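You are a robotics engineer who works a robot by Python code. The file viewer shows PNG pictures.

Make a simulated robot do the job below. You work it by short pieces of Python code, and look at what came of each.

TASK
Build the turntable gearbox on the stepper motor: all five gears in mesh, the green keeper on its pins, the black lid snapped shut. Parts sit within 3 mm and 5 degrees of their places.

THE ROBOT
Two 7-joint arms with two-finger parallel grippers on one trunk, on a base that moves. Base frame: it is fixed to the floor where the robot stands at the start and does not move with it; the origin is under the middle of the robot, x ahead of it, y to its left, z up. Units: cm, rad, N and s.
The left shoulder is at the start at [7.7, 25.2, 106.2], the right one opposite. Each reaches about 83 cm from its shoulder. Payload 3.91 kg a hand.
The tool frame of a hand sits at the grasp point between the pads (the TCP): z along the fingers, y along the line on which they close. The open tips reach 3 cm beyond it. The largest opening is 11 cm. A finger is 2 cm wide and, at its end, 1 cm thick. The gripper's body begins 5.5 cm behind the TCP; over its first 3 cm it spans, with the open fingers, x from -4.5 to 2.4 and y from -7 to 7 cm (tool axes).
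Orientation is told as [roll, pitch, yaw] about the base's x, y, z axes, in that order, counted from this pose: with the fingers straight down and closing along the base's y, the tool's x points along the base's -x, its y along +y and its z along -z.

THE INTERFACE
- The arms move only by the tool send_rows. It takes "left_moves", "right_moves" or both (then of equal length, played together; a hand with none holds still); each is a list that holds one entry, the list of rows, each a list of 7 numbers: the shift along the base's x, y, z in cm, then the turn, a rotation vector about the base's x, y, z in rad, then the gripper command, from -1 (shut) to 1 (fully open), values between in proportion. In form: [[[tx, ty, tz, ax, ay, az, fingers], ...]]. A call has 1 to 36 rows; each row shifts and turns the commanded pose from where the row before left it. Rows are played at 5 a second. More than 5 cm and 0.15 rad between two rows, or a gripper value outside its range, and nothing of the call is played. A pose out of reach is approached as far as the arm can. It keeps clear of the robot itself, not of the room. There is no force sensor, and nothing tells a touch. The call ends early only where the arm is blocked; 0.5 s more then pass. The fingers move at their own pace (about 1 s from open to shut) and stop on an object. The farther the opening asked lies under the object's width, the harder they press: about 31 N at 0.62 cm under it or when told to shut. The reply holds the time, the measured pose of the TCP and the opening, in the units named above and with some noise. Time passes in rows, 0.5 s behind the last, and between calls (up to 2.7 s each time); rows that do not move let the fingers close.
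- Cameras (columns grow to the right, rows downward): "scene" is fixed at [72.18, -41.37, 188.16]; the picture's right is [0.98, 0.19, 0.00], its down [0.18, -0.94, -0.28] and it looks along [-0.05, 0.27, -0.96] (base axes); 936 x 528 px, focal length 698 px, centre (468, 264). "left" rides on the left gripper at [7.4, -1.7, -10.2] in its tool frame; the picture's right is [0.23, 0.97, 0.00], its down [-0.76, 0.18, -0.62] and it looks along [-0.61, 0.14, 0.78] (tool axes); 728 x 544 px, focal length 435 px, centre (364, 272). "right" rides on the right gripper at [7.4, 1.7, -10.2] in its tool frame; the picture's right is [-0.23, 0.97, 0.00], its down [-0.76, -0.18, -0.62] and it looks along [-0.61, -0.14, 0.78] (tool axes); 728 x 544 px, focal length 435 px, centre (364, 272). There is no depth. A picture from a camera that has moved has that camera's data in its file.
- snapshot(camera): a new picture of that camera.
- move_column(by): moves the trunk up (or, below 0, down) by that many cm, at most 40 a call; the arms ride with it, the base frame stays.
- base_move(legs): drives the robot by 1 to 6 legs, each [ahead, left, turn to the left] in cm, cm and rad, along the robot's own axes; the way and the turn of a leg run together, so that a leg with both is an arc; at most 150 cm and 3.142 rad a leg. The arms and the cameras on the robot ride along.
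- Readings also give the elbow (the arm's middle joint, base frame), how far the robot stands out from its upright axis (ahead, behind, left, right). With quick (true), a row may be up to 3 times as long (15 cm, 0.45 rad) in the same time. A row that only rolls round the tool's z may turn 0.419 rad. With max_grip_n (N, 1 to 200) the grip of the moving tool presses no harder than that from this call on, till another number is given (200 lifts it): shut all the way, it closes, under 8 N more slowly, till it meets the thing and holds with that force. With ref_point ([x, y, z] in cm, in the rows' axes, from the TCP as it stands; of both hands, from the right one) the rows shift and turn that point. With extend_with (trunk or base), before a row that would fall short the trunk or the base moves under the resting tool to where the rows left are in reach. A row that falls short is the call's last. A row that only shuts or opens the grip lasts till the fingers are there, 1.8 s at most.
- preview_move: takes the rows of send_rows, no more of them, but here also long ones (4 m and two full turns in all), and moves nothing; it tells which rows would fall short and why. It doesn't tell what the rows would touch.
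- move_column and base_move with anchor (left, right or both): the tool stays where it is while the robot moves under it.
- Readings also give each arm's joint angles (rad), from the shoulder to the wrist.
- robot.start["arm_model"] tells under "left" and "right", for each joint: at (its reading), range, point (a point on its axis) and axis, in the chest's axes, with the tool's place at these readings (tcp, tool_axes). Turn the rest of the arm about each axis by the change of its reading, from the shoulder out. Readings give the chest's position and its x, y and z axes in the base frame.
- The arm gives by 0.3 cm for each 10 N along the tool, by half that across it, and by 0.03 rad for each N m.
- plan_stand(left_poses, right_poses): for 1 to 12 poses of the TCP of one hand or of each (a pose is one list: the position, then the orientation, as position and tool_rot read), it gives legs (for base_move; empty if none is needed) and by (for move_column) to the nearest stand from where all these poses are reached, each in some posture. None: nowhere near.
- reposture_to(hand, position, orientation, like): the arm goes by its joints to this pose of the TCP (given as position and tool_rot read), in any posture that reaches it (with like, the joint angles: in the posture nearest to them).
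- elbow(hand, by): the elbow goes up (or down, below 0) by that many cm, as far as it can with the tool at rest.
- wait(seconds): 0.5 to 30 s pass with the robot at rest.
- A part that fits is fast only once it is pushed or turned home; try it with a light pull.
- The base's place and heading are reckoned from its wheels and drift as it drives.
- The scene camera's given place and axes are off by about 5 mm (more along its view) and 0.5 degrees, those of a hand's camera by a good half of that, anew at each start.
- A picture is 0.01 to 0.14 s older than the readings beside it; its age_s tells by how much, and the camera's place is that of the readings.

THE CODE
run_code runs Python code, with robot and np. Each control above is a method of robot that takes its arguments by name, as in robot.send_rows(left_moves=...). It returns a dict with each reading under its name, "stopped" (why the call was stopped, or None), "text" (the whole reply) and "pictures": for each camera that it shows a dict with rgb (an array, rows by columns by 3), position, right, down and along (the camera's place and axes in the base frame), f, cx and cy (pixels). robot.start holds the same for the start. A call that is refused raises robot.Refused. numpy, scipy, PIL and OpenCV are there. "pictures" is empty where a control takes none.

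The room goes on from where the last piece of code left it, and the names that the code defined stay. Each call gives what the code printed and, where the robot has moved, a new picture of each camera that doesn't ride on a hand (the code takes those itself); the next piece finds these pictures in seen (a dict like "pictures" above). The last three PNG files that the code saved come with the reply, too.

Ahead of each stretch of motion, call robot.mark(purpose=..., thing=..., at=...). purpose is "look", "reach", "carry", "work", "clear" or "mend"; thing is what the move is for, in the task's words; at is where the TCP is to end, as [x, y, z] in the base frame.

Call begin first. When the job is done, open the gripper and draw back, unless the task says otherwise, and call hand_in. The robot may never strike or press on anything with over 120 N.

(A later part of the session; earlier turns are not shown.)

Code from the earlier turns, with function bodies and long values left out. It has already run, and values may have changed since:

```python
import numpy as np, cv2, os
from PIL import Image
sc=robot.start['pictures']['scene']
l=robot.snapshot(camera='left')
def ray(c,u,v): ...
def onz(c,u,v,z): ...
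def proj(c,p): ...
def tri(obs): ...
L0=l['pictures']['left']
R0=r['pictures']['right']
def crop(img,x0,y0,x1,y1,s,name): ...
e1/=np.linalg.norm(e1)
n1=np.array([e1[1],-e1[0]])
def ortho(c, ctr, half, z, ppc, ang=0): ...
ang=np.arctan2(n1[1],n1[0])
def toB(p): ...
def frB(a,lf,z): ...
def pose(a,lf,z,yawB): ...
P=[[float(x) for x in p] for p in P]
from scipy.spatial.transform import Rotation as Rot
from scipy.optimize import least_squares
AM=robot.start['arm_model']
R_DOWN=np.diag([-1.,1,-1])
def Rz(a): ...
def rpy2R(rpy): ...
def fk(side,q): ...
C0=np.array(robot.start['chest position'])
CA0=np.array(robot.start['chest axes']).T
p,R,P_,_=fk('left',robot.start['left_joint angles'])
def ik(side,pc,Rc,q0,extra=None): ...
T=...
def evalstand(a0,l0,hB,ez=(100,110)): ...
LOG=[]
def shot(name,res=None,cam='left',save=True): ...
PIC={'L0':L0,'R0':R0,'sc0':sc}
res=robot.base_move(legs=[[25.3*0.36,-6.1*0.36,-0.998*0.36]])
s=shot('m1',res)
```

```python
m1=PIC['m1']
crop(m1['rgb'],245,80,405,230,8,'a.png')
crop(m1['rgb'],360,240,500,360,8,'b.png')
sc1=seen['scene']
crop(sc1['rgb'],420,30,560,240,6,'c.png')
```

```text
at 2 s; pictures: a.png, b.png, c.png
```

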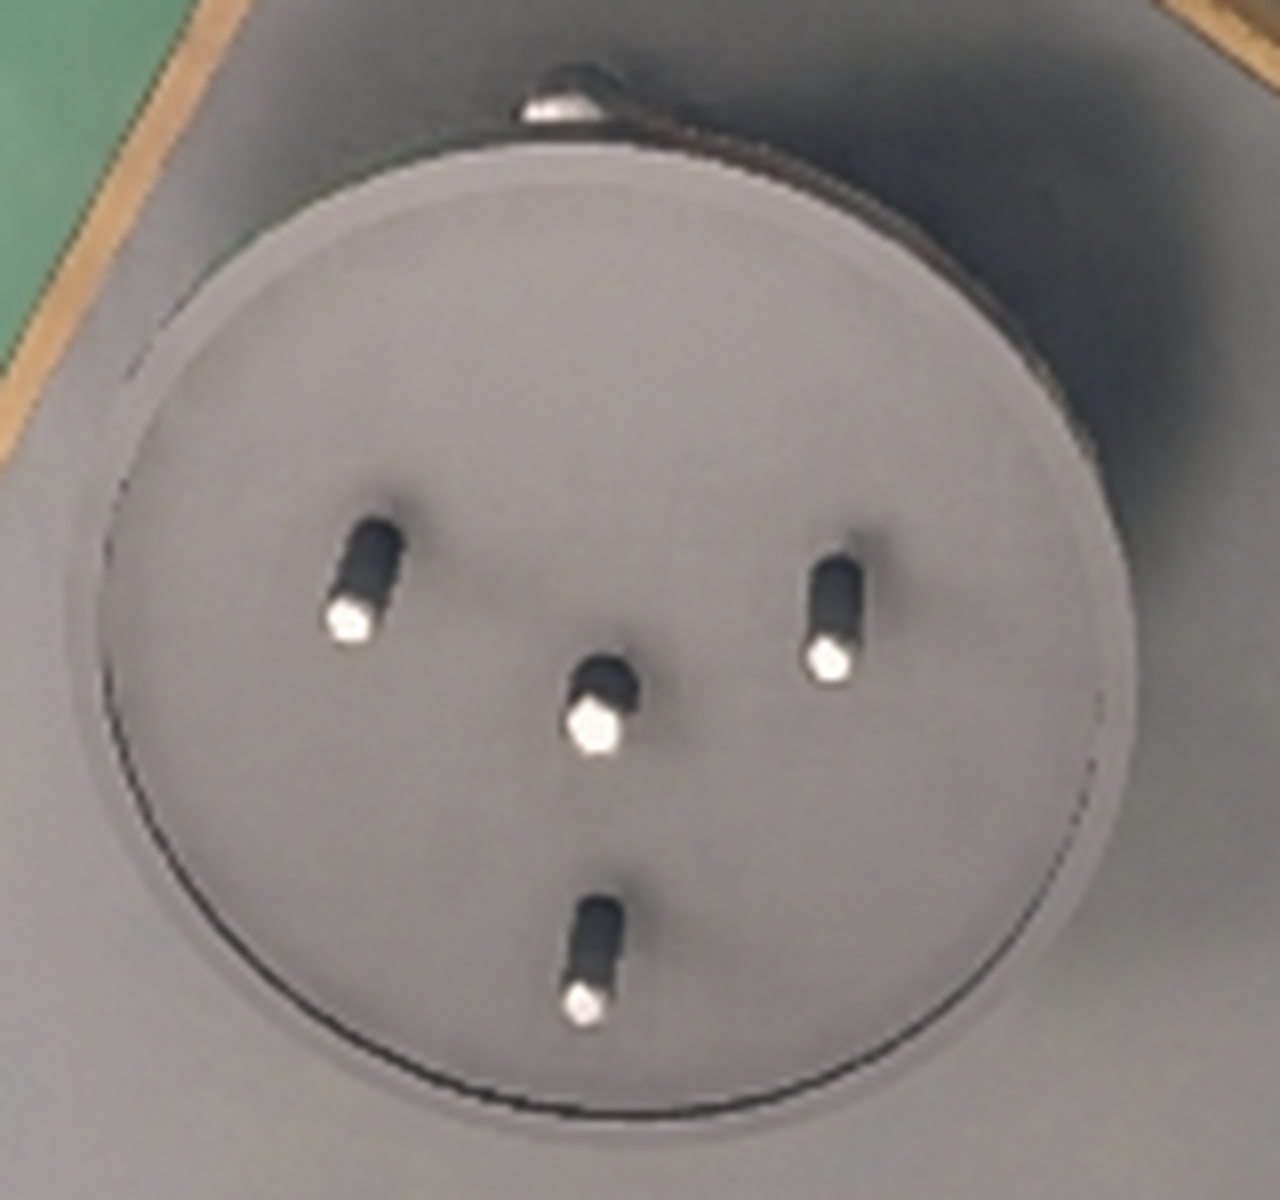

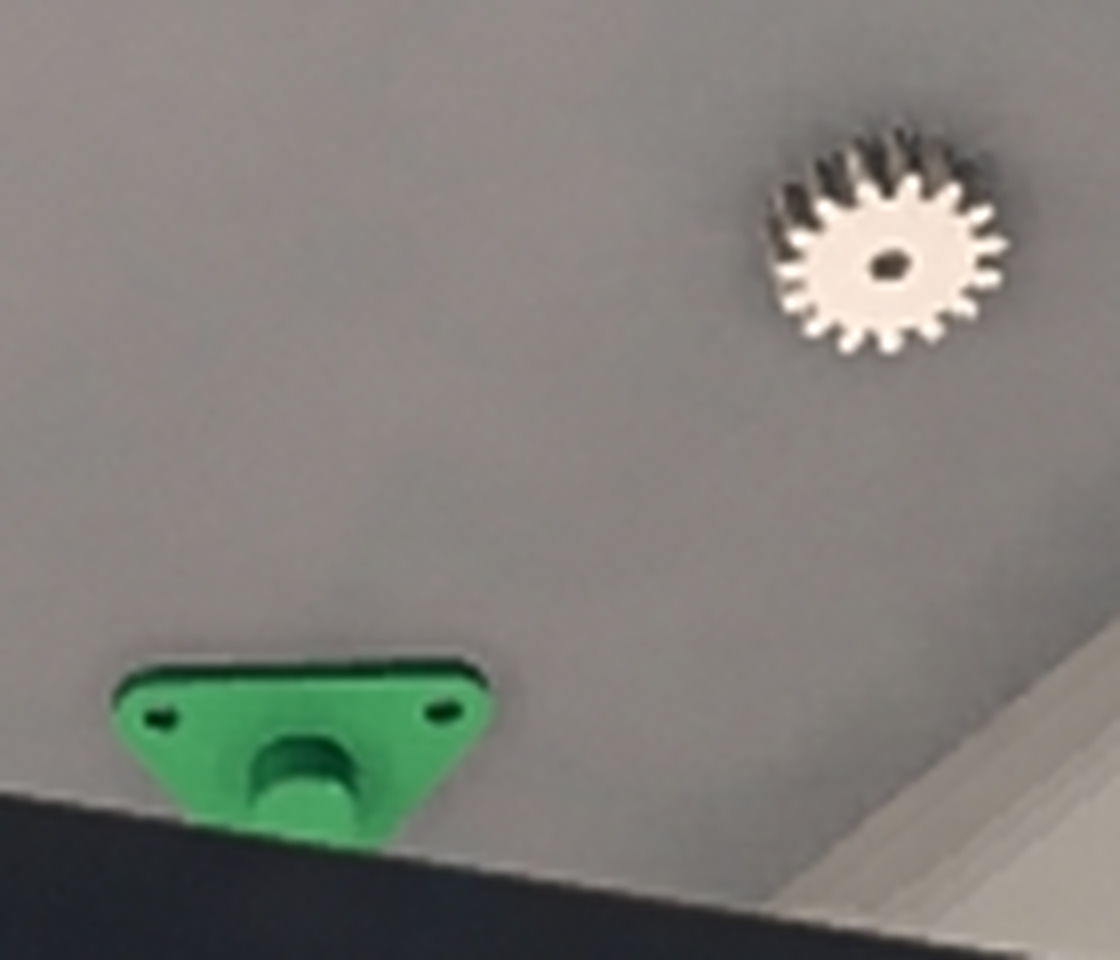

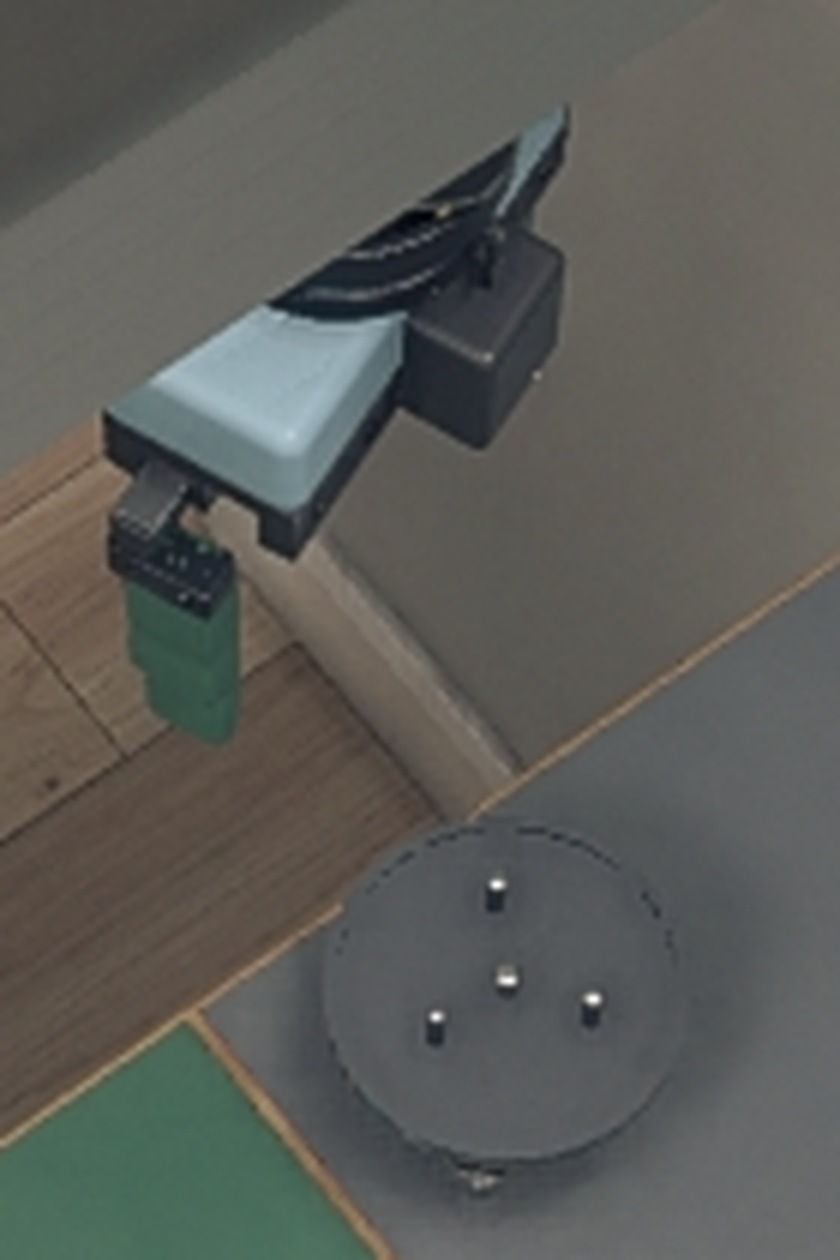

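```python
def c2(x0,y0,s,X,Y): return (x0+X/s,y0+Y/s)
pins_m1=[c2(245,80,8,*p) for p in [(348,620),(829,659),(584,1002),(594,725)]]
pins_sc=[c2(420,30,6,*p) for p in [(436,1018),(497,885),(592,1000),(507,975)]]
for a,b in zip(pins_m1,pins_sc):
    p,e=tri([(m1,*a),(sc1,*b)]);print(p.round(2),toB(p).round(2),np.round(e,2))
p,e=tri([(m1,*c2(360,240,8,889,265)),(sc,*c2(440,110,5,841,233))]);print('w1',p.round(2),toB(p).round(2),np.round(e,2))
p,e=tri([(m1,598,235),(sc,605.5,92.5)]);print('corner',p.round(2),toB(p).round(2),np.round(e,2))
p,e=tri([(m1,306,17),(sc,452.3,199.3)]);print('seam',p.round(2),toB(p).round(2),np.round(e,2))
```

```text
[68.72 -1.93 87.04] [52.21 44.73 87.04] [0.19 0.19]
[69.64  2.12 86.92] [50.17 48.35 86.92] [0.24 0.24]
[72.62 -0.66 87.14] [54.24 48.29 87.14] [0.25 0.25]
[70.29 -0.12 86.34] [52.15 47.12 86.34] [0.19 0.19]
w1 [86.14 12.08 80.57] [55.7  66.81 80.57] [0.38 0.38]
corner [84.15 24.91 79.05] [45.61 74.98 79.05] [0.41 0.41]
seam [6.167e+01 4.000e-02 7.863e+01] [45.66 41.46 78.63] [0.06 0.06]
at 2 s; pictures: none, as the robot has not moved
```

```python
res=robot.base_move(legs=[[25.3*0.64,-6.1*0.64,-0.998*0.64]])
print(res['text'])
s=shot('m2',res)
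s=shot('r2',res,cam='right')
print(toB(res['left_position']),toB(res['right_position']),toB(res['robot x, y, heading']))
```

```text
time_s: 4.3
left_position: [67.97, -44.19, 105.6]
left_tool_rot: [0.0, 0.0, -1.001]
left_finger_gap: 11.0
left_joint angles: [2.286, 0.831, -1.216, 1.742, -1.374, 2.011, -2.166]
left_elbow: [76.19, -17.56, 110.84]
right_position: [23.27, -53.14, 102.33]
right_tool_rot: [-0.001, 0.0, -1.0]
right_finger_gap: 11.01
right_joint angles: [2.121, 0.641, -0.972, 2.323, 1.993, -1.997, 1.773]
right_elbow: [1.67, -70.03, 107.32]
trunk travel left (down, up): [-32.5, 18.9]
robot x, y, heading: [18.48, -16.75, -1.005]
stands out: [54.9, 31.1, 55.5, 50.7]
chest position: [21.88, -21.81, 107.34]
chest axes: [[0.456, -0.7121, -0.5338], [0.8422, 0.5391, 0.0002], [0.2876, -0.4497, 0.8456]]
[ 80.03654761  12.91619317 105.6       ] [ 52.93242042 -23.73839439 102.33      ] [ 2.49413890e+01  3.51713041e-03 -1.00500000e+00]
at 4 s; pictures: scene, m2.png, r2.png
```

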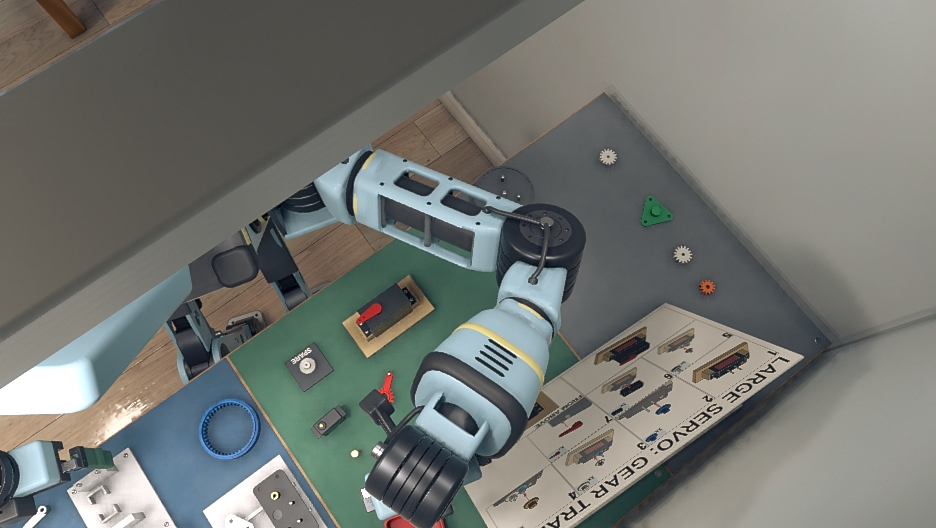

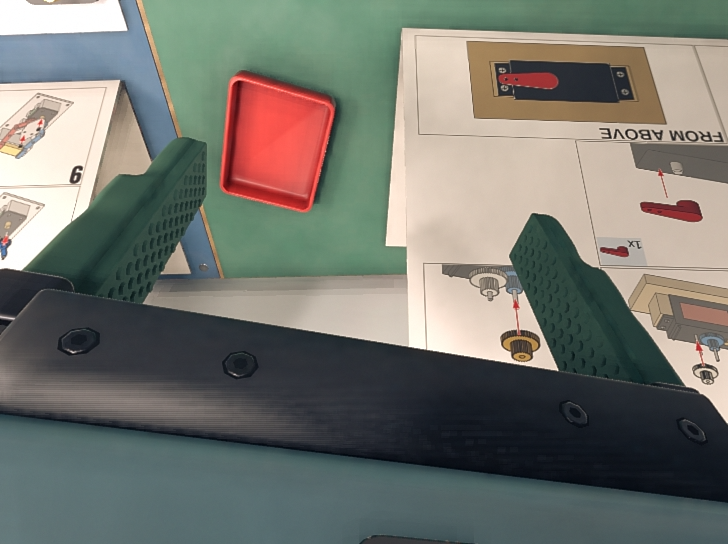

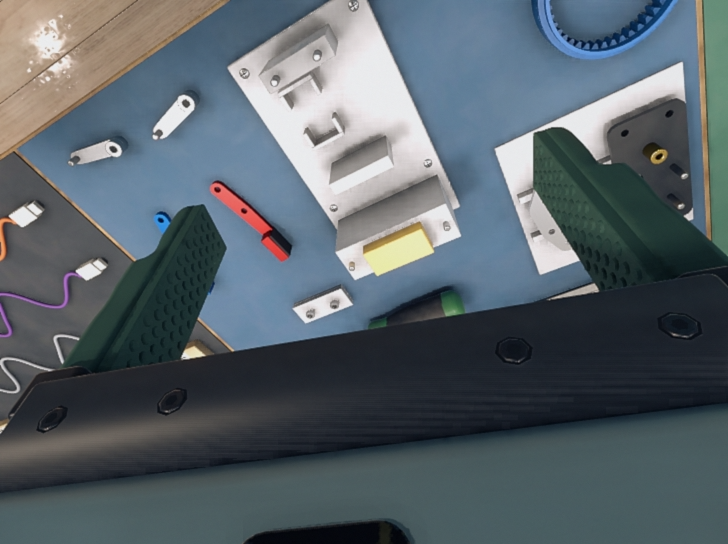

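```python
m2=PIC['m2']
for nm,a,b in [('BR corner',(402,28),(445,452.5)),('gear4',(520,346),(531,503)),('horn7',(686,210),(578,426)),('brownBR',(467,41),(485.5,457))]:
    p,e=tri([(m2,*a),(sc,*b)]);print(nm,toB(p).round(2),np.round(e,2))
S=[robot.snapshot(camera='left')['pictures']['left'] for i in range(8)]
for s in S: print(s['position'],s['right'],s['down'],s['age_s'])
print(np.std([s['rgb'].astype(float) for s in S],axis=0).mean())
```

```text
BR corner [77.99 15.98 81.73] [0.15 0.15]
gear4 [ 89.38  20.96 100.76] [0.18 0.18]
horn7 [86.29 32.33 93.07] [0.14 0.14]
brownBR [81.37 21.43 73.26] [1.03 1.03]
[ 62.65 -38.7  115.77] [ 6.964e-01  7.177e-01 -2.000e-04] [ 0.5613 -0.5446  0.6233] 0.118
[ 62.65 -38.7  115.77] [ 6.964e-01  7.177e-01 -2.000e-04] [ 0.5613 -0.5446  0.6233] 0.118
[ 62.65 -38.7  115.77] [ 6.964e-01  7.177e-01 -2.000e-04] [ 0.5613 -0.5446  0.6233] 0.118
[ 62.65 -38.7  115.77] [ 6.964e-01  7.177e-01 -2.000e-04] [ 0.5613 -0.5446  0.6233] 0.118
[ 62.65 -38.7  115.77] [ 6.964e-01  7.177e-01 -2.000e-04] [ 0.5613 -0.5446  0.6233] 0.118
[ 62.65 -38.7  115.77] [ 6.964e-01  7.177e-01 -2.000e-04] [ 0.5613 -0.5446  0.6233] 0.118
[ 62.65 -38.7  115.77] [ 6.964e-01  7.177e-01 -2.000e-04] [ 0.5613 -0.5446  0.6233] 0.118
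[ 62.65 -38.7  115.77] [ 6.964e-01  7.177e-01 -2.000e-04] [ 0.5613 -0.5446  0.6233] 0.118
4.0138354731652806
at 4 s; pictures: none, as the robot has not moved
```

```python
from scipy.interpolate import PchipInterpolator, CubicSpline
def g_of(gap): return float(np.clip(2*gap/11-1,-1,1))
# commanded state in bench axes: ahead,left,z,yaw(deg)
CMD={'p':toB(res['left_position']),'yaw':np.degrees(res['left_tool_rot'][2]-ang),'g':1.0}
print(CMD)
def vB(d): q=d[0]*n1+d[1]*e1; return np.array([q[0],q[1],d[2]])
def plan(wps,gap=None,g=None,v=3.6,w=0.125,nmin=2,gfrac=(0,0.7),ease=True):
    W=np.array([list(CMD['p'])+[CMD['yaw']]]+[list(x) for x in wps],float)
    seg=np.maximum(np.linalg.norm(np.diff(W[:,:3],axis=0),axis=1)/v,np.abs(np.radians(np.diff(W[:,3])))/w)+1e-6
    t=np.r_[0,np.cumsum(seg)];f=PchipInterpolator(t,W) if len(W)>2 else (lambda s:W[0]+np.outer(s/t[-1],W[1]-W[0]))
    # re-time along the real curve
    ss=np.linspace(0,t[-1],400);Q=f(ss)
    ds=np.maximum(np.linalg.norm(np.diff(Q[:,:3],axis=0),axis=1)/v,np.abs(np.radians(np.diff(Q[:,3])))/w)+1e-9
    tt=np.r_[0,np.cumsum(ds)];n=max(nmin,int(np.ceil(tt[-1]+(1.2 if ease else 0))))
    sp=np.ones(n)
    if ease and n>=4: sp[[0,-1]]=0.55
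    if ease and n>=8: sp[[1,-2]]=0.9
    u=np.r_[0,np.cumsum(sp)]/sp.sum()*tt[-1]
    Q=f(np.interp(u,tt,ss));Q[0]=W[0];Q[-1]=W[-1]
    g1=CMD['g'] if (gap is None and g is None) else (g if g is not None else g_of(gap))
    rows=[]
    for i in range(n):
        d=Q[i+1]-Q[i];fr=np.clip(((i+1)/n-gfrac[0])/(gfrac[1]-gfrac[0]),0,1)
        rows.append([float(x) for x in list(vB(d[:3]))+[0,0,np.radians(d[3]),CMD['g']+(g1-CMD['g'])*fr]])
    return rows,W[-1],g1
def meas(res):
    return toB(res['left_position']),np.degrees(res['left_tool_rot'][2]-ang)
def report(res):
    p,y=meas(res);dy=(y-CMD['yaw']+180)%360-180
    print('t',res['time_s'],'stopped',res['stopped'],'| cmd',CMD['p'].round(2),round(CMD['yaw'],1),'| meas-cmd',(p-CMD['p']).round(2),round(dy,2),'rp',res['left_tool_rot'][:2],'gap',res['left_finger_gap'])
    print('   q',res['left_joint angles'],'elbow',toB(res['left_elbow']).round(1),'chest',res['chest position'],'base',res['robot x, y, heading'])
def run(rows,end,g1,**kw):
    global last
    res=robot.send_rows(left_moves=[rows],**kw);last=res
    CMD['p']=np.array(end[:3],float);CMD['yaw']=float(end[3]);CMD['g']=g1
    report(res)
    if res['stopped']: print(res['text'])
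    return res
def go(wps,kw={},**k):
    rows,end,g1=plan(wps,**k);return run(rows,end,g1,**kw)
def prev(wps,**k):
    rows,end,g1=plan(wps,**k);print(len(rows),robot.preview_move(left_moves=[rows])['text'])
prev([(76,40,102,30),(79,62,94,72)],gap=5.5)
prev([(76,40,102,30),(79,62,94,72),(82.6,64.7,82.3,72)],gap=5.5)
prev([(76,40,102,30),(79,62,94,72),(82.6,64.7,82.3,72),(80,62,94,72),(52.1,47,95,90),(52.1,47,88.5,90)],gap=5.5)
```

```text
{'p': array([ 80.03654761,  12.91619317, 105.6       ]), 'yaw': np.float64(-15.156296846301043), 'g': 1.0}
16 every row is in reach
20 every row is in reach
34 every row is in reach
at 4 s; pictures: scene
```

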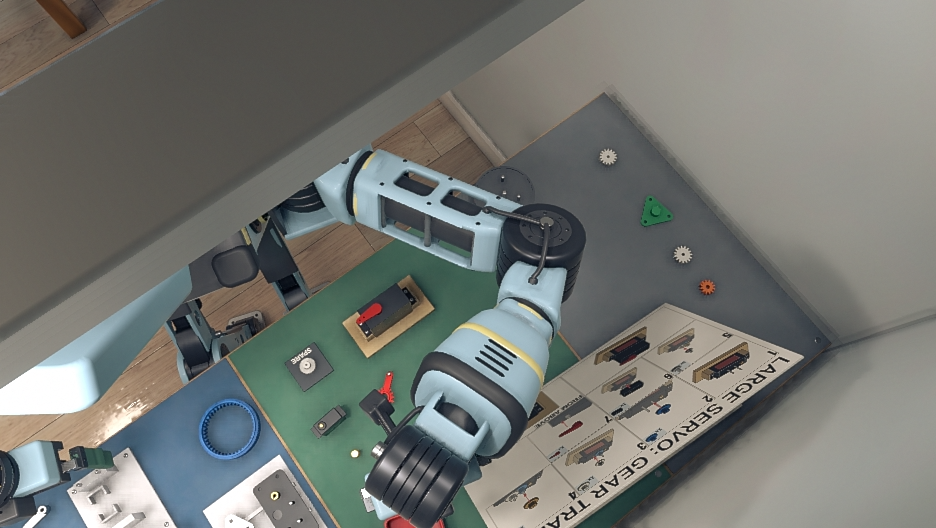

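```python
robot.mark(purpose='reach',thing='orange sun gear',at=[float(x) for x in frB(82.6,64.7,82.3)])
res=go([(76.5,40,102,30),(79,61.5,95,72)],gap=5.5)
s=shot('s1',res)
```

```text
t 8.0 stopped None | cmd [79.  61.5 95. ] 72.0 | meas-cmd [-0.04 -0.04  0.02] -0.24 rp [0.003, 0.0] gap 5.52
   q [2.213, 1.595, -1.381, 1.194, -1.676, 1.82, -2.04] elbow [ 49.8  54.  106.5] chest [21.93, -21.8, 106.97] base [18.49, -16.76, -1.005]
at 8 s; pictures: scene, s1.png
```

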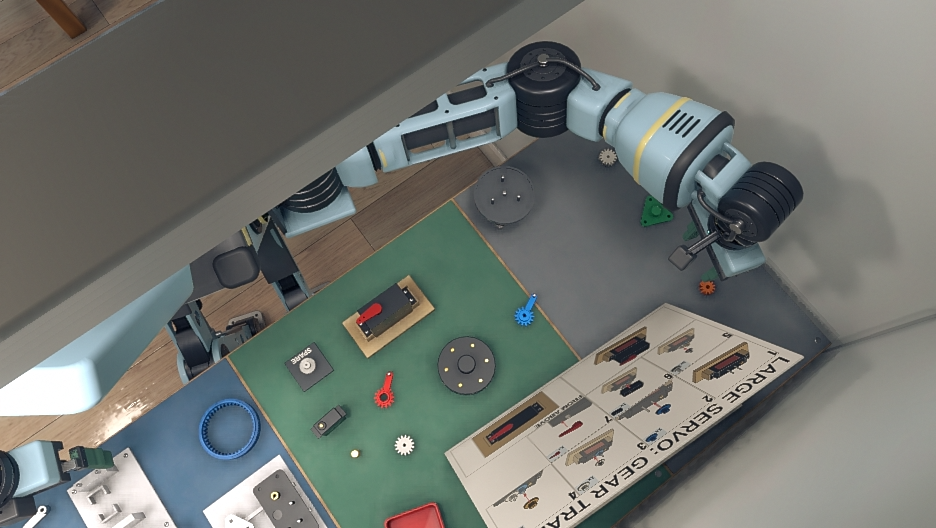

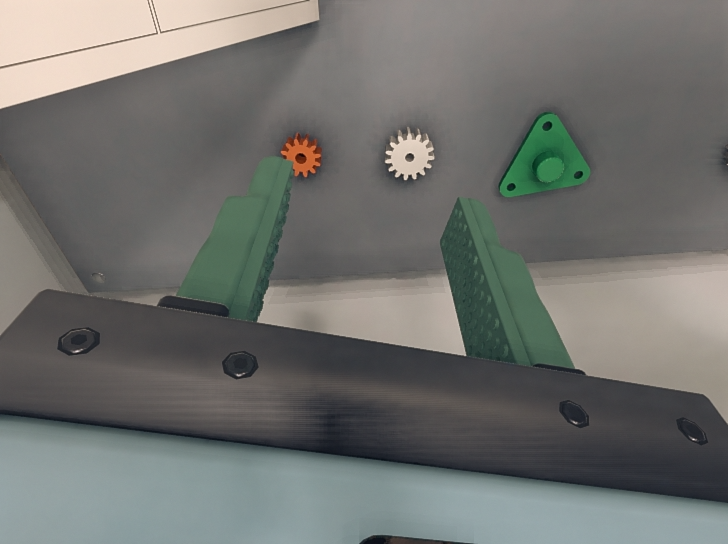

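```python
def shot(name,res=None,cam='left',save=True,n=8):
    S=[robot.snapshot(camera=cam)['pictures'][cam] for i in range(n)]
    s=dict(S[0]);s['avg']=np.mean([x['rgb'].astype(np.float32) for x in S],axis=0);s['rgb']=np.clip(s['avg']+0.5,0,255).astype(np.uint8)
    s['name']=name;s['res']={k:v for k,v in (res or {}).items() if k not in('pictures','text')}
    s['cmd']={'p':CMD['p'].copy(),'yaw':CMD['yaw']}
    PIC[name]=s
    if save: Image.fromarray(s['rgb']).save(name+'.png')
    return s
s1=shot('s1',res,save=False)
crop(s1['rgb'],265,115,445,195,9,'a.png')
crop(s1['rgb'],485,100,605,210,9,'b.png')
for nm,a,b in [('sun',(301,158),c2(440,110,5,1339,884)),('w2',(409.7,157.3),c2(440,110,5,1216,722)),('keeper hole',(547.5,125.5),c2(440,110,5,1027,557)),('card BL',(319,20),(666,303))]:
    p,e=tri([(s1,*a),(sc,*b)]);print(nm,toB(p).round(2),np.round(e,2))
print(toB(s1['position']))
```

```text
sun [82.56 63.73 82.78] [0.16 0.16]
w2 [76.13 66.96 76.59] [0.23 0.23]
keeper hole [68.13 64.56 79.22] [0.14 0.14]
card BL [80.73 57.8  79.88] [0.18 0.18]
[ 78.3161969  54.2670637 105.18     ]
at 8 s; pictures: a.png, b.png
```

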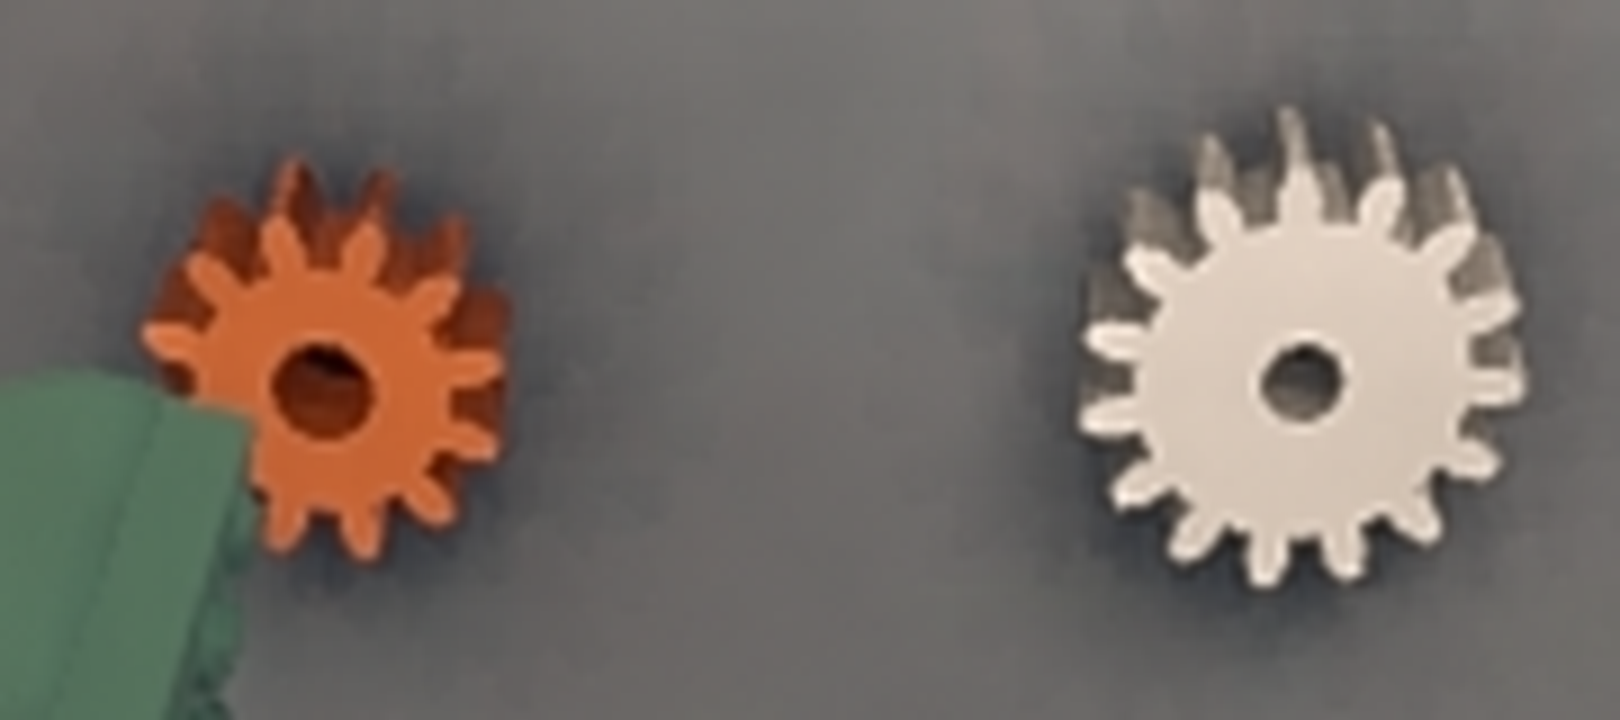

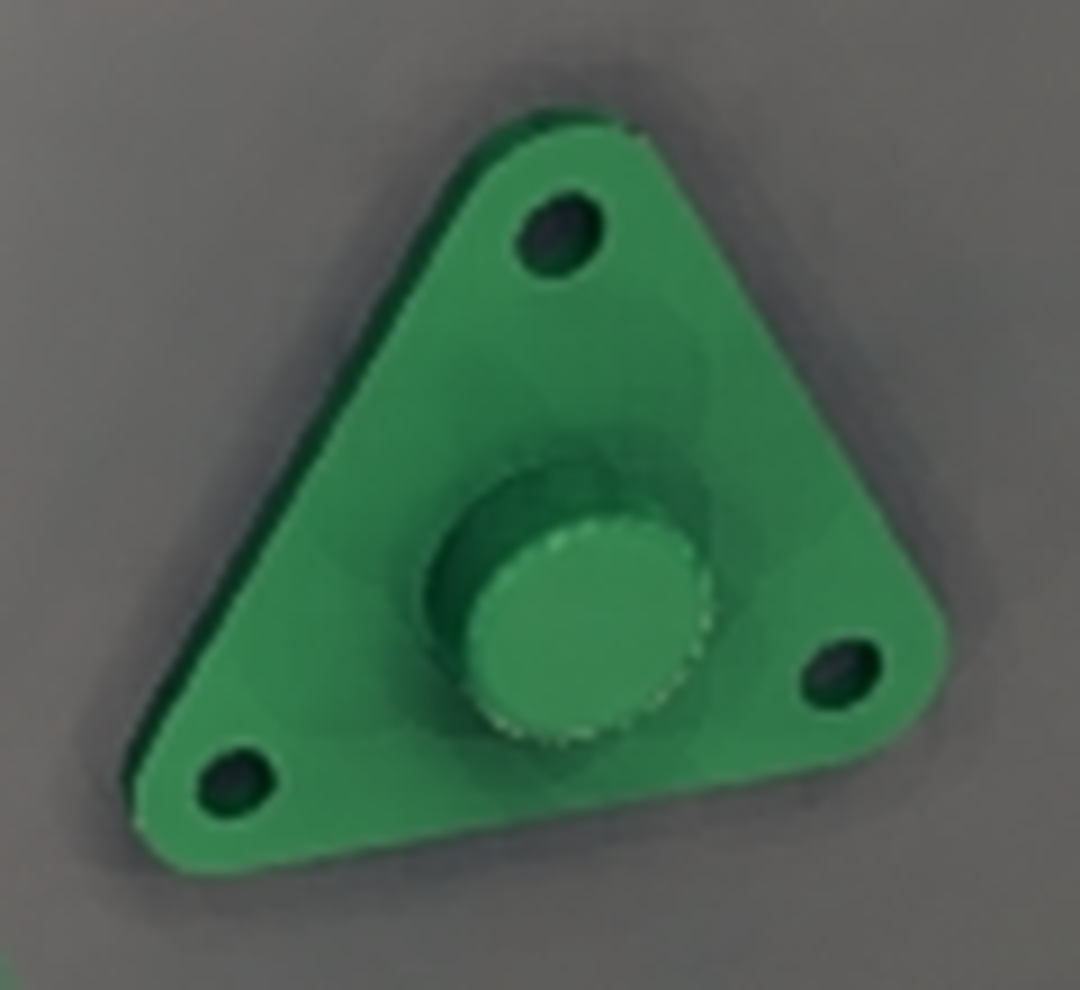

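```python
# camera in bench axes
MB=np.array([[n1[0],n1[1],0],[e1[0],e1[1],0],[0,0,1]])
def camB(c):
    d=dict(c)
    for k in('position','right','down','along'): d[k]=MB@np.array(c[k],float)
    return d
def orthoB(cB,ctr,half,z,ppc,key='rgb',interp=cv2.INTER_CUBIC):
    n=int(round(2*half*ppc));g=(np.arange(n)+0.5)/ppc-half
    A,Bq=np.meshgrid(g,g)
    P=np.stack([ctr[0]-Bq,ctr[1]-A,np.full_like(A,z)],-1)
    uv=proj(cB,P).astype(np.float32)
    im=cv2.remap(cB[key],uv[...,0]-0.5,uv[...,1]-0.5,interp)
    return np.clip(im,0,255).astype(np.uint8)
b1=camB(s1)
for nm,uv in [('sun',c2(265,115,9,323,391)),('w2',c2(265,115,9,1302,382))]:
    print(nm,onz(b1,*uv,80.2).round(2))
for uv in [(560,234),(236,782),(841,674)]: print(onz(b1,*c2(485,100,9,*uv),79.4).round(2))
print('card BL',onz(b1,319,20,79),'edge pt rays');
o,d=ray(b1,0,107);print(o,d)
a=orthoB(b1,onz(b1,*c2(265,115,9,323,391),80.2),2,80.2,200,'avg');b=orthoB(b1,onz(b1,*c2(265,115,9,1302,382),80.2),2,80.2,200,'avg')
Image.fromarray(np.hstack([a,b])).save('a.png')
```

```text
sun [83.08 65.04 80.2 ]
w2 [76.49 65.56 80.2 ]
[68.18 64.66 79.4 ]
[69.83 68.57 79.4 ]
[65.62 68.08 79.4 ]
card BL [80.9816304  58.00936736 79.        ] edge pt rays
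[ 78.3161969  54.2670637 105.18     ] [ 0.63381358  0.18722886 -0.75048365]
at 8 s; pictures: a.png
```

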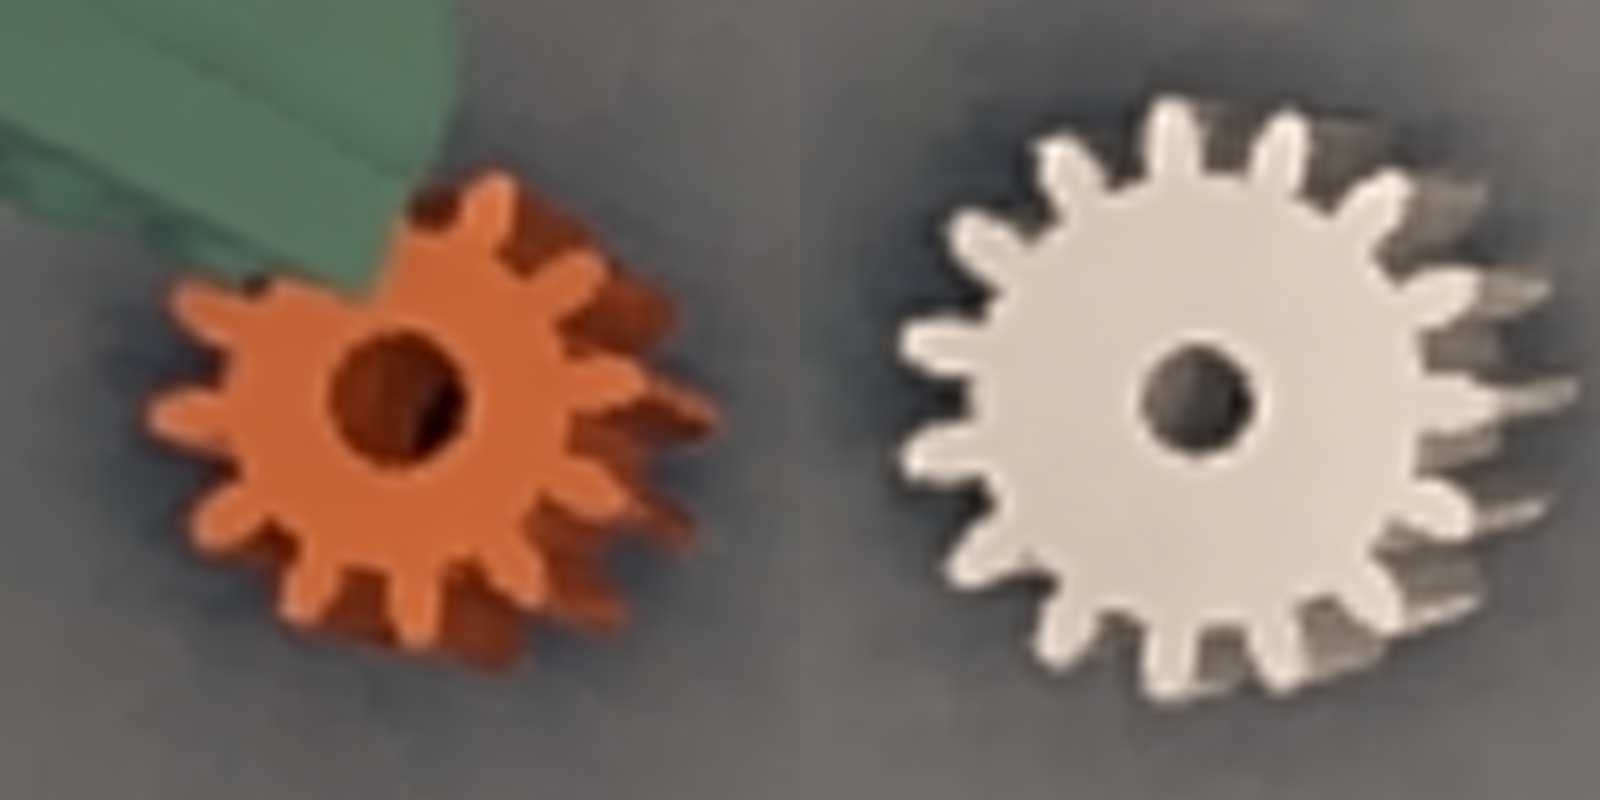

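```python
res=go([(82.3,64.3,91.5,77.5),(83.05,65.0,86.5,79.4)],gap=4.6)
s2=shot('s2',res)
```

```text
t 9.6 stopped None | cmd [83.05 65.   86.5 ] 79.4 | meas-cmd [ 0.06  0.01 -0.1 ] 0.1 rp [0.002, -0.006] gap 4.6
   q [2.019, 1.428, -1.44, 0.826, -1.6, 1.571, -2.091] elbow [ 55.2  51.9 105.6] chest [21.92, -21.79, 106.97] base [18.49, -16.76, -1.005]
at 10 s; pictures: scene, s2.png
```

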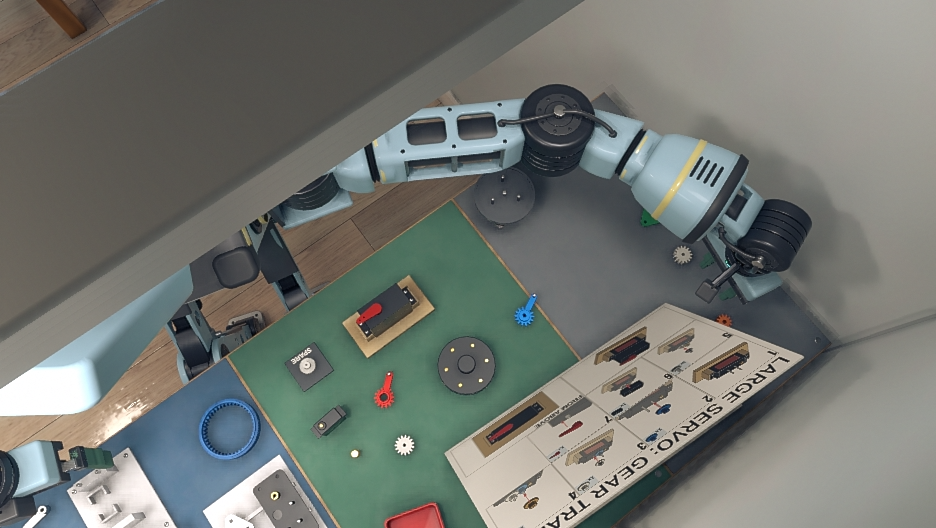

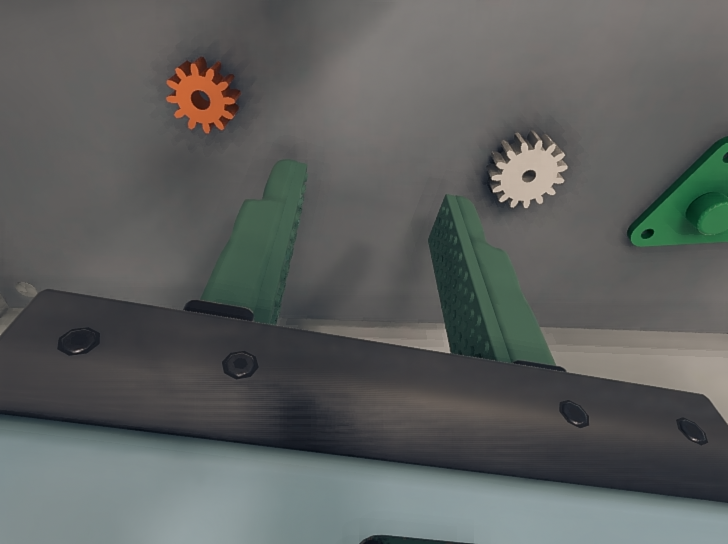

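```python
b2=camB(s2);sc2=seen['scene'];scB=camB(sc2)
print('sun',onz(b2,200.5,99.5,80.1).round(2),'scene',onz(scB,724,321,80.1).round(2))
print('w2',onz(b2,529,176,80.1).round(2),'hole',onz(b2,647.5,234,79.4).round(2))
p,e=tri([(b1,*c2(265,115,9,1302,382)),(b2,529,176)]);print('w2 tri',p.round(2),e)
p,e=tri([(b1,*c2(485,100,9,236,782)),(b2,647.5,234)]);print('hole tri',p.round(2),e)
a=orthoB(b2,onz(b2,200.5,99.5,80.1),2,80.1,200,'avg');b=orthoB(b2,onz(b2,529,176,80.1),2,80.1,200,'avg')
Image.fromarray(np.hstack([a,b])).save('a.png')
crop(sc2['rgb'],640,170,840,380,6,'b.png')
crop(s2['rgb'],230,140,530,290,5,'c.png')
```

```text
sun [89.1  62.95 80.1 ] scene [88.24 62.99 80.1 ]
w2 [76.1  65.42 80.1 ] hole [69.3  68.46 79.4 ]
w2 tri [76.56 65.02 81.17] [np.float64(0.09659499952065308), np.float64(0.09659499952068469)]
hole tri [70.2  67.85 80.52] [np.float64(0.08455012713442873), np.float64(0.08455012713443844)]
at 10 s; pictures: a.png, b.png, c.png
```

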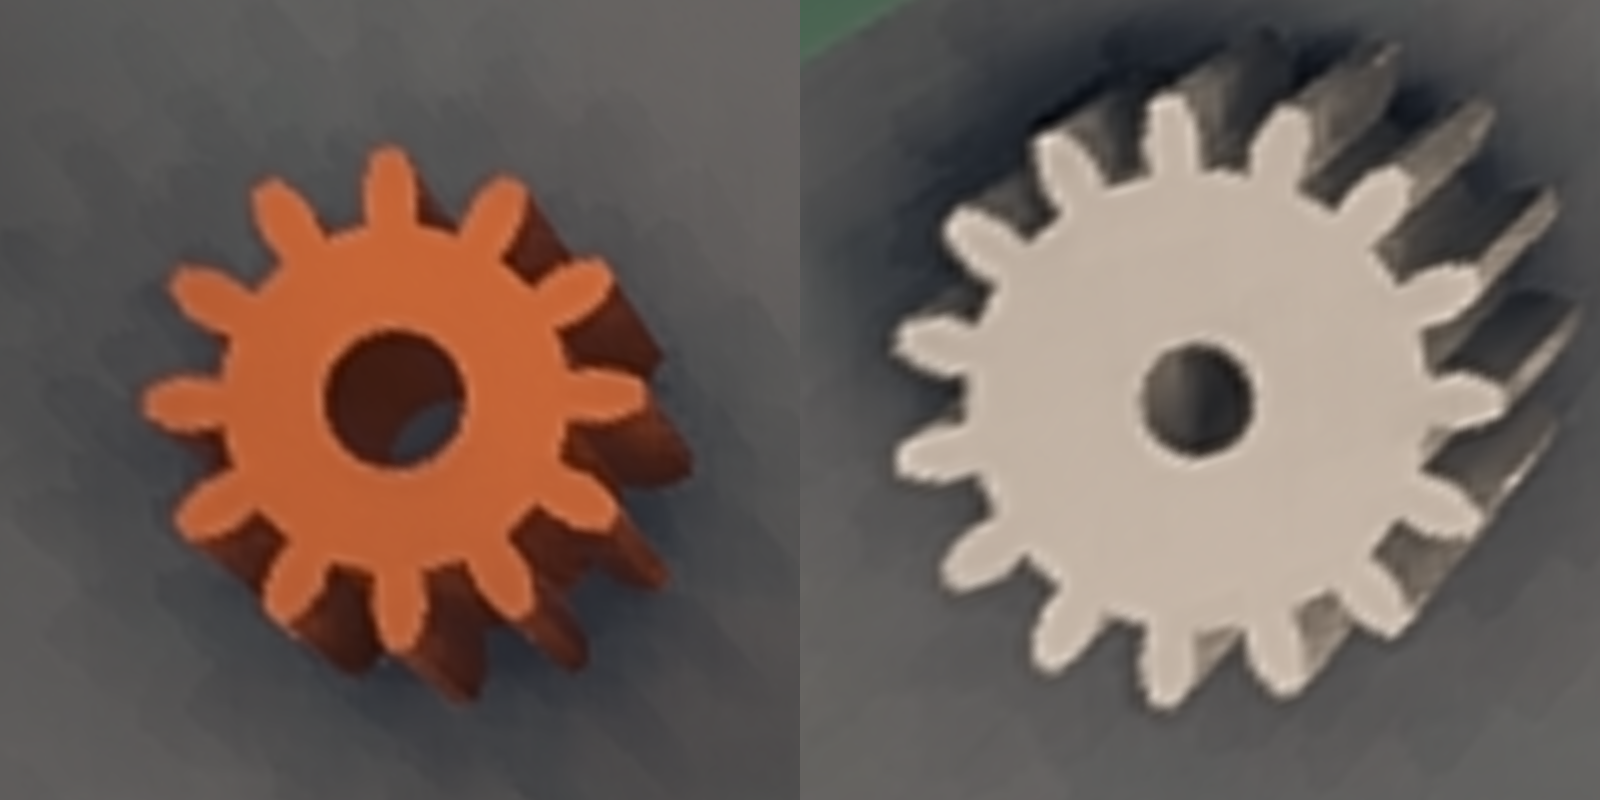

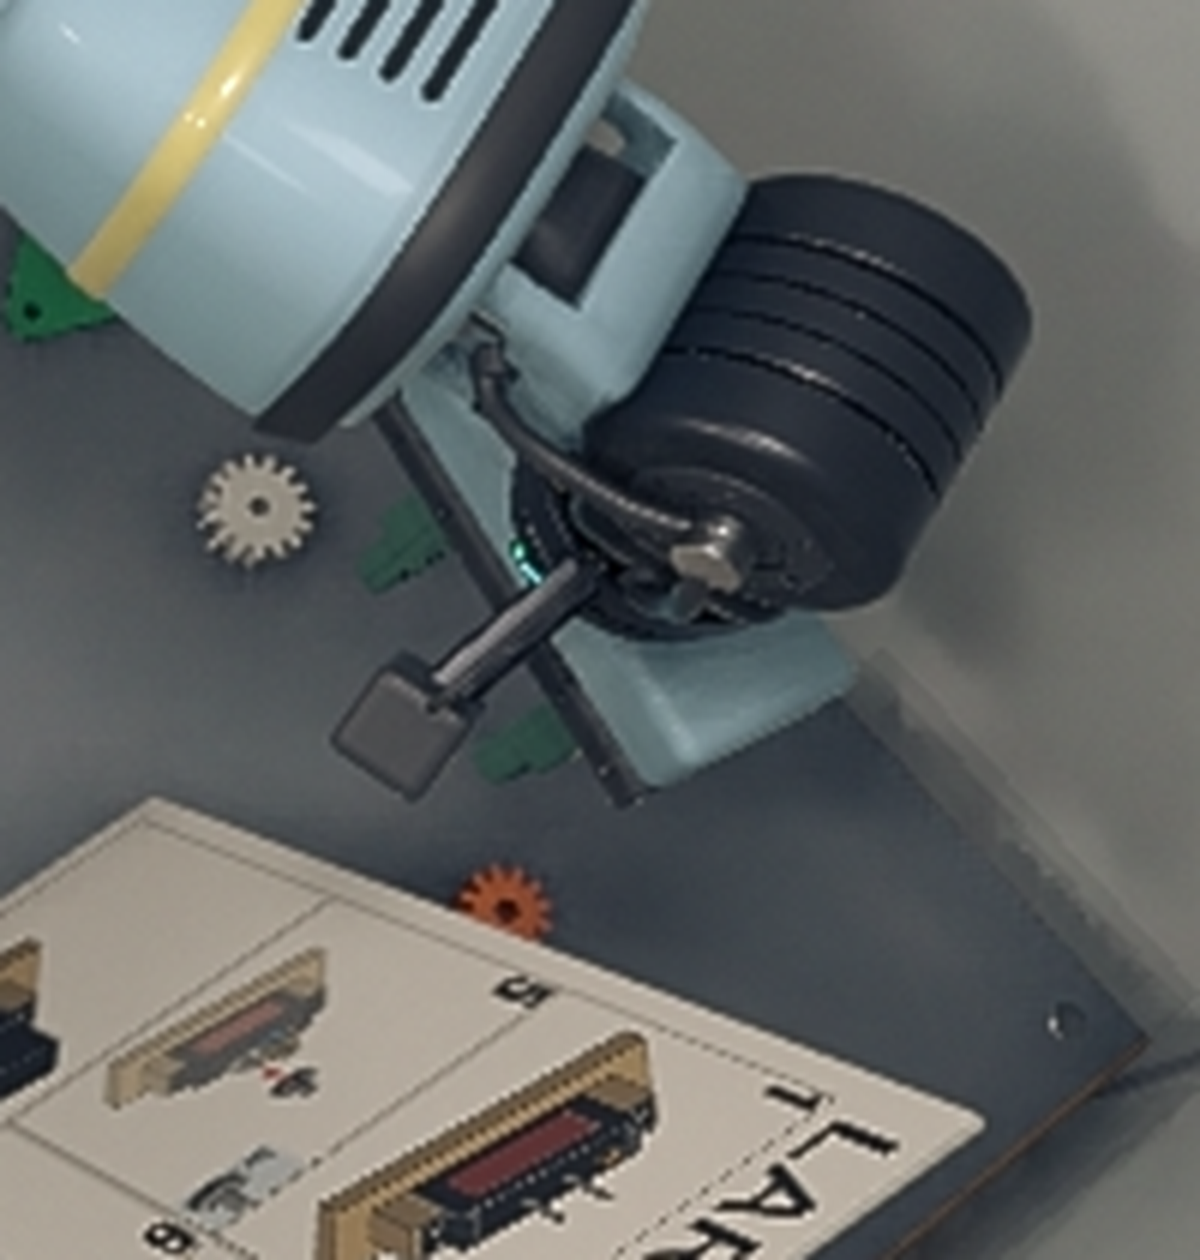

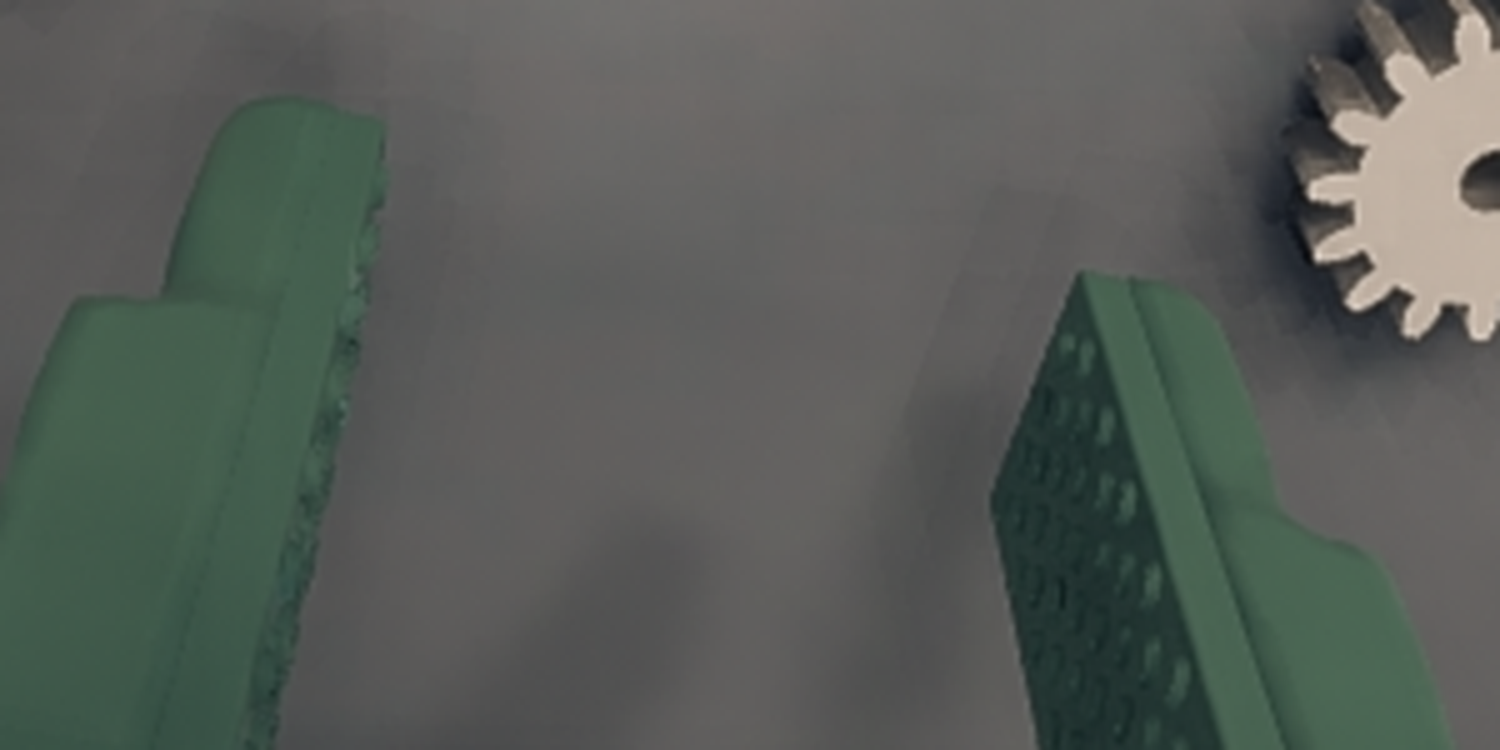

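```python
def camR(c): return np.array([c['right'],c['down'],c['along']],float).T
PIC['L0']=dict(L0,res=robot.start)
for k in ['L0','m1','m2','s1','s2']:
    c=PIC[k];r_=c['res'];Rt=rpy2R(r_['left_tool_rot']);pt=np.array(r_['left_position'])
    Rc=Rt.T@camR(c);pc=Rt.T@(np.array(c['position'])-pt)
    C=np.array(r_['chest position']);CA=np.array(r_['chest axes']).T
    p,R,_,_=fk('left',r_['left_joint angles'])
    print(k,pc.round(2),Rot.from_matrix(Rc).as_rotvec().round(4),'fk-meas',(C+CA@p-pt).round(2),Rot.from_matrix(CA@R@Rt.T).as_rotvec().round(4))
print(Rc.round(4))
crop(PIC['m2']['rgb'],150,120,230,200,10,'a.png');crop(PIC['m1']['rgb'],490,195,570,275,10,'b.png')
A=Image.open('a.png');B=Image.open('b.png');im=Image.new('RGB',(1600,1600));im.paste(A,(0,0));im.paste(B,(800,0))
crop(s1['rgb'],240,140,320,220,10,'a.png');crop(s1['rgb'],420,180,500,260,10,'b.png')
im.paste(Image.open('a.png'),(0,800));im.paste(Image.open('b.png'),(800,800));im.save('c.png')
os.remove('a.png');os.remove('b.png')
```

```text
L0 [  7.17  -1.48 -10.1 ] [-0.5656 -0.4517  1.2908] fk-meas [ 0.08  0.11 -0.06] [ 0.0016 -0.0001 -0.001 ]
m1 [  7.4   -1.69 -10.22] [-0.5684 -0.4486  1.29  ] fk-meas [-0.07 -0.04  0.03] [ 0.0033  0.0009 -0.    ]
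m2 [  7.49  -1.52 -10.17] [-0.5675 -0.4499  1.286 ] fk-meas [ 0.01  0.03 -0.01] [ 0.0018 -0.001   0.0016]
s1 [  7.04  -1.61 -10.16] [-0.5681 -0.452   1.2859] fk-meas [ 0.    0.06 -0.18] [ 0.0012 -0.0013 -0.0014]
s2 [  7.24  -1.57 -10.26] [-0.568  -0.4487  1.2862] fk-meas [-0.14  0.05 -0.09] [0.0011 0.0012 0.001 ]
[[ 2.289e-01 -7.617e-01 -6.062e-01]
 [ 9.735e-01  1.784e-01  1.433e-01]
 [-9.000e-04 -6.230e-01  7.823e-01]]
at 10 s; pictures: c.png
```

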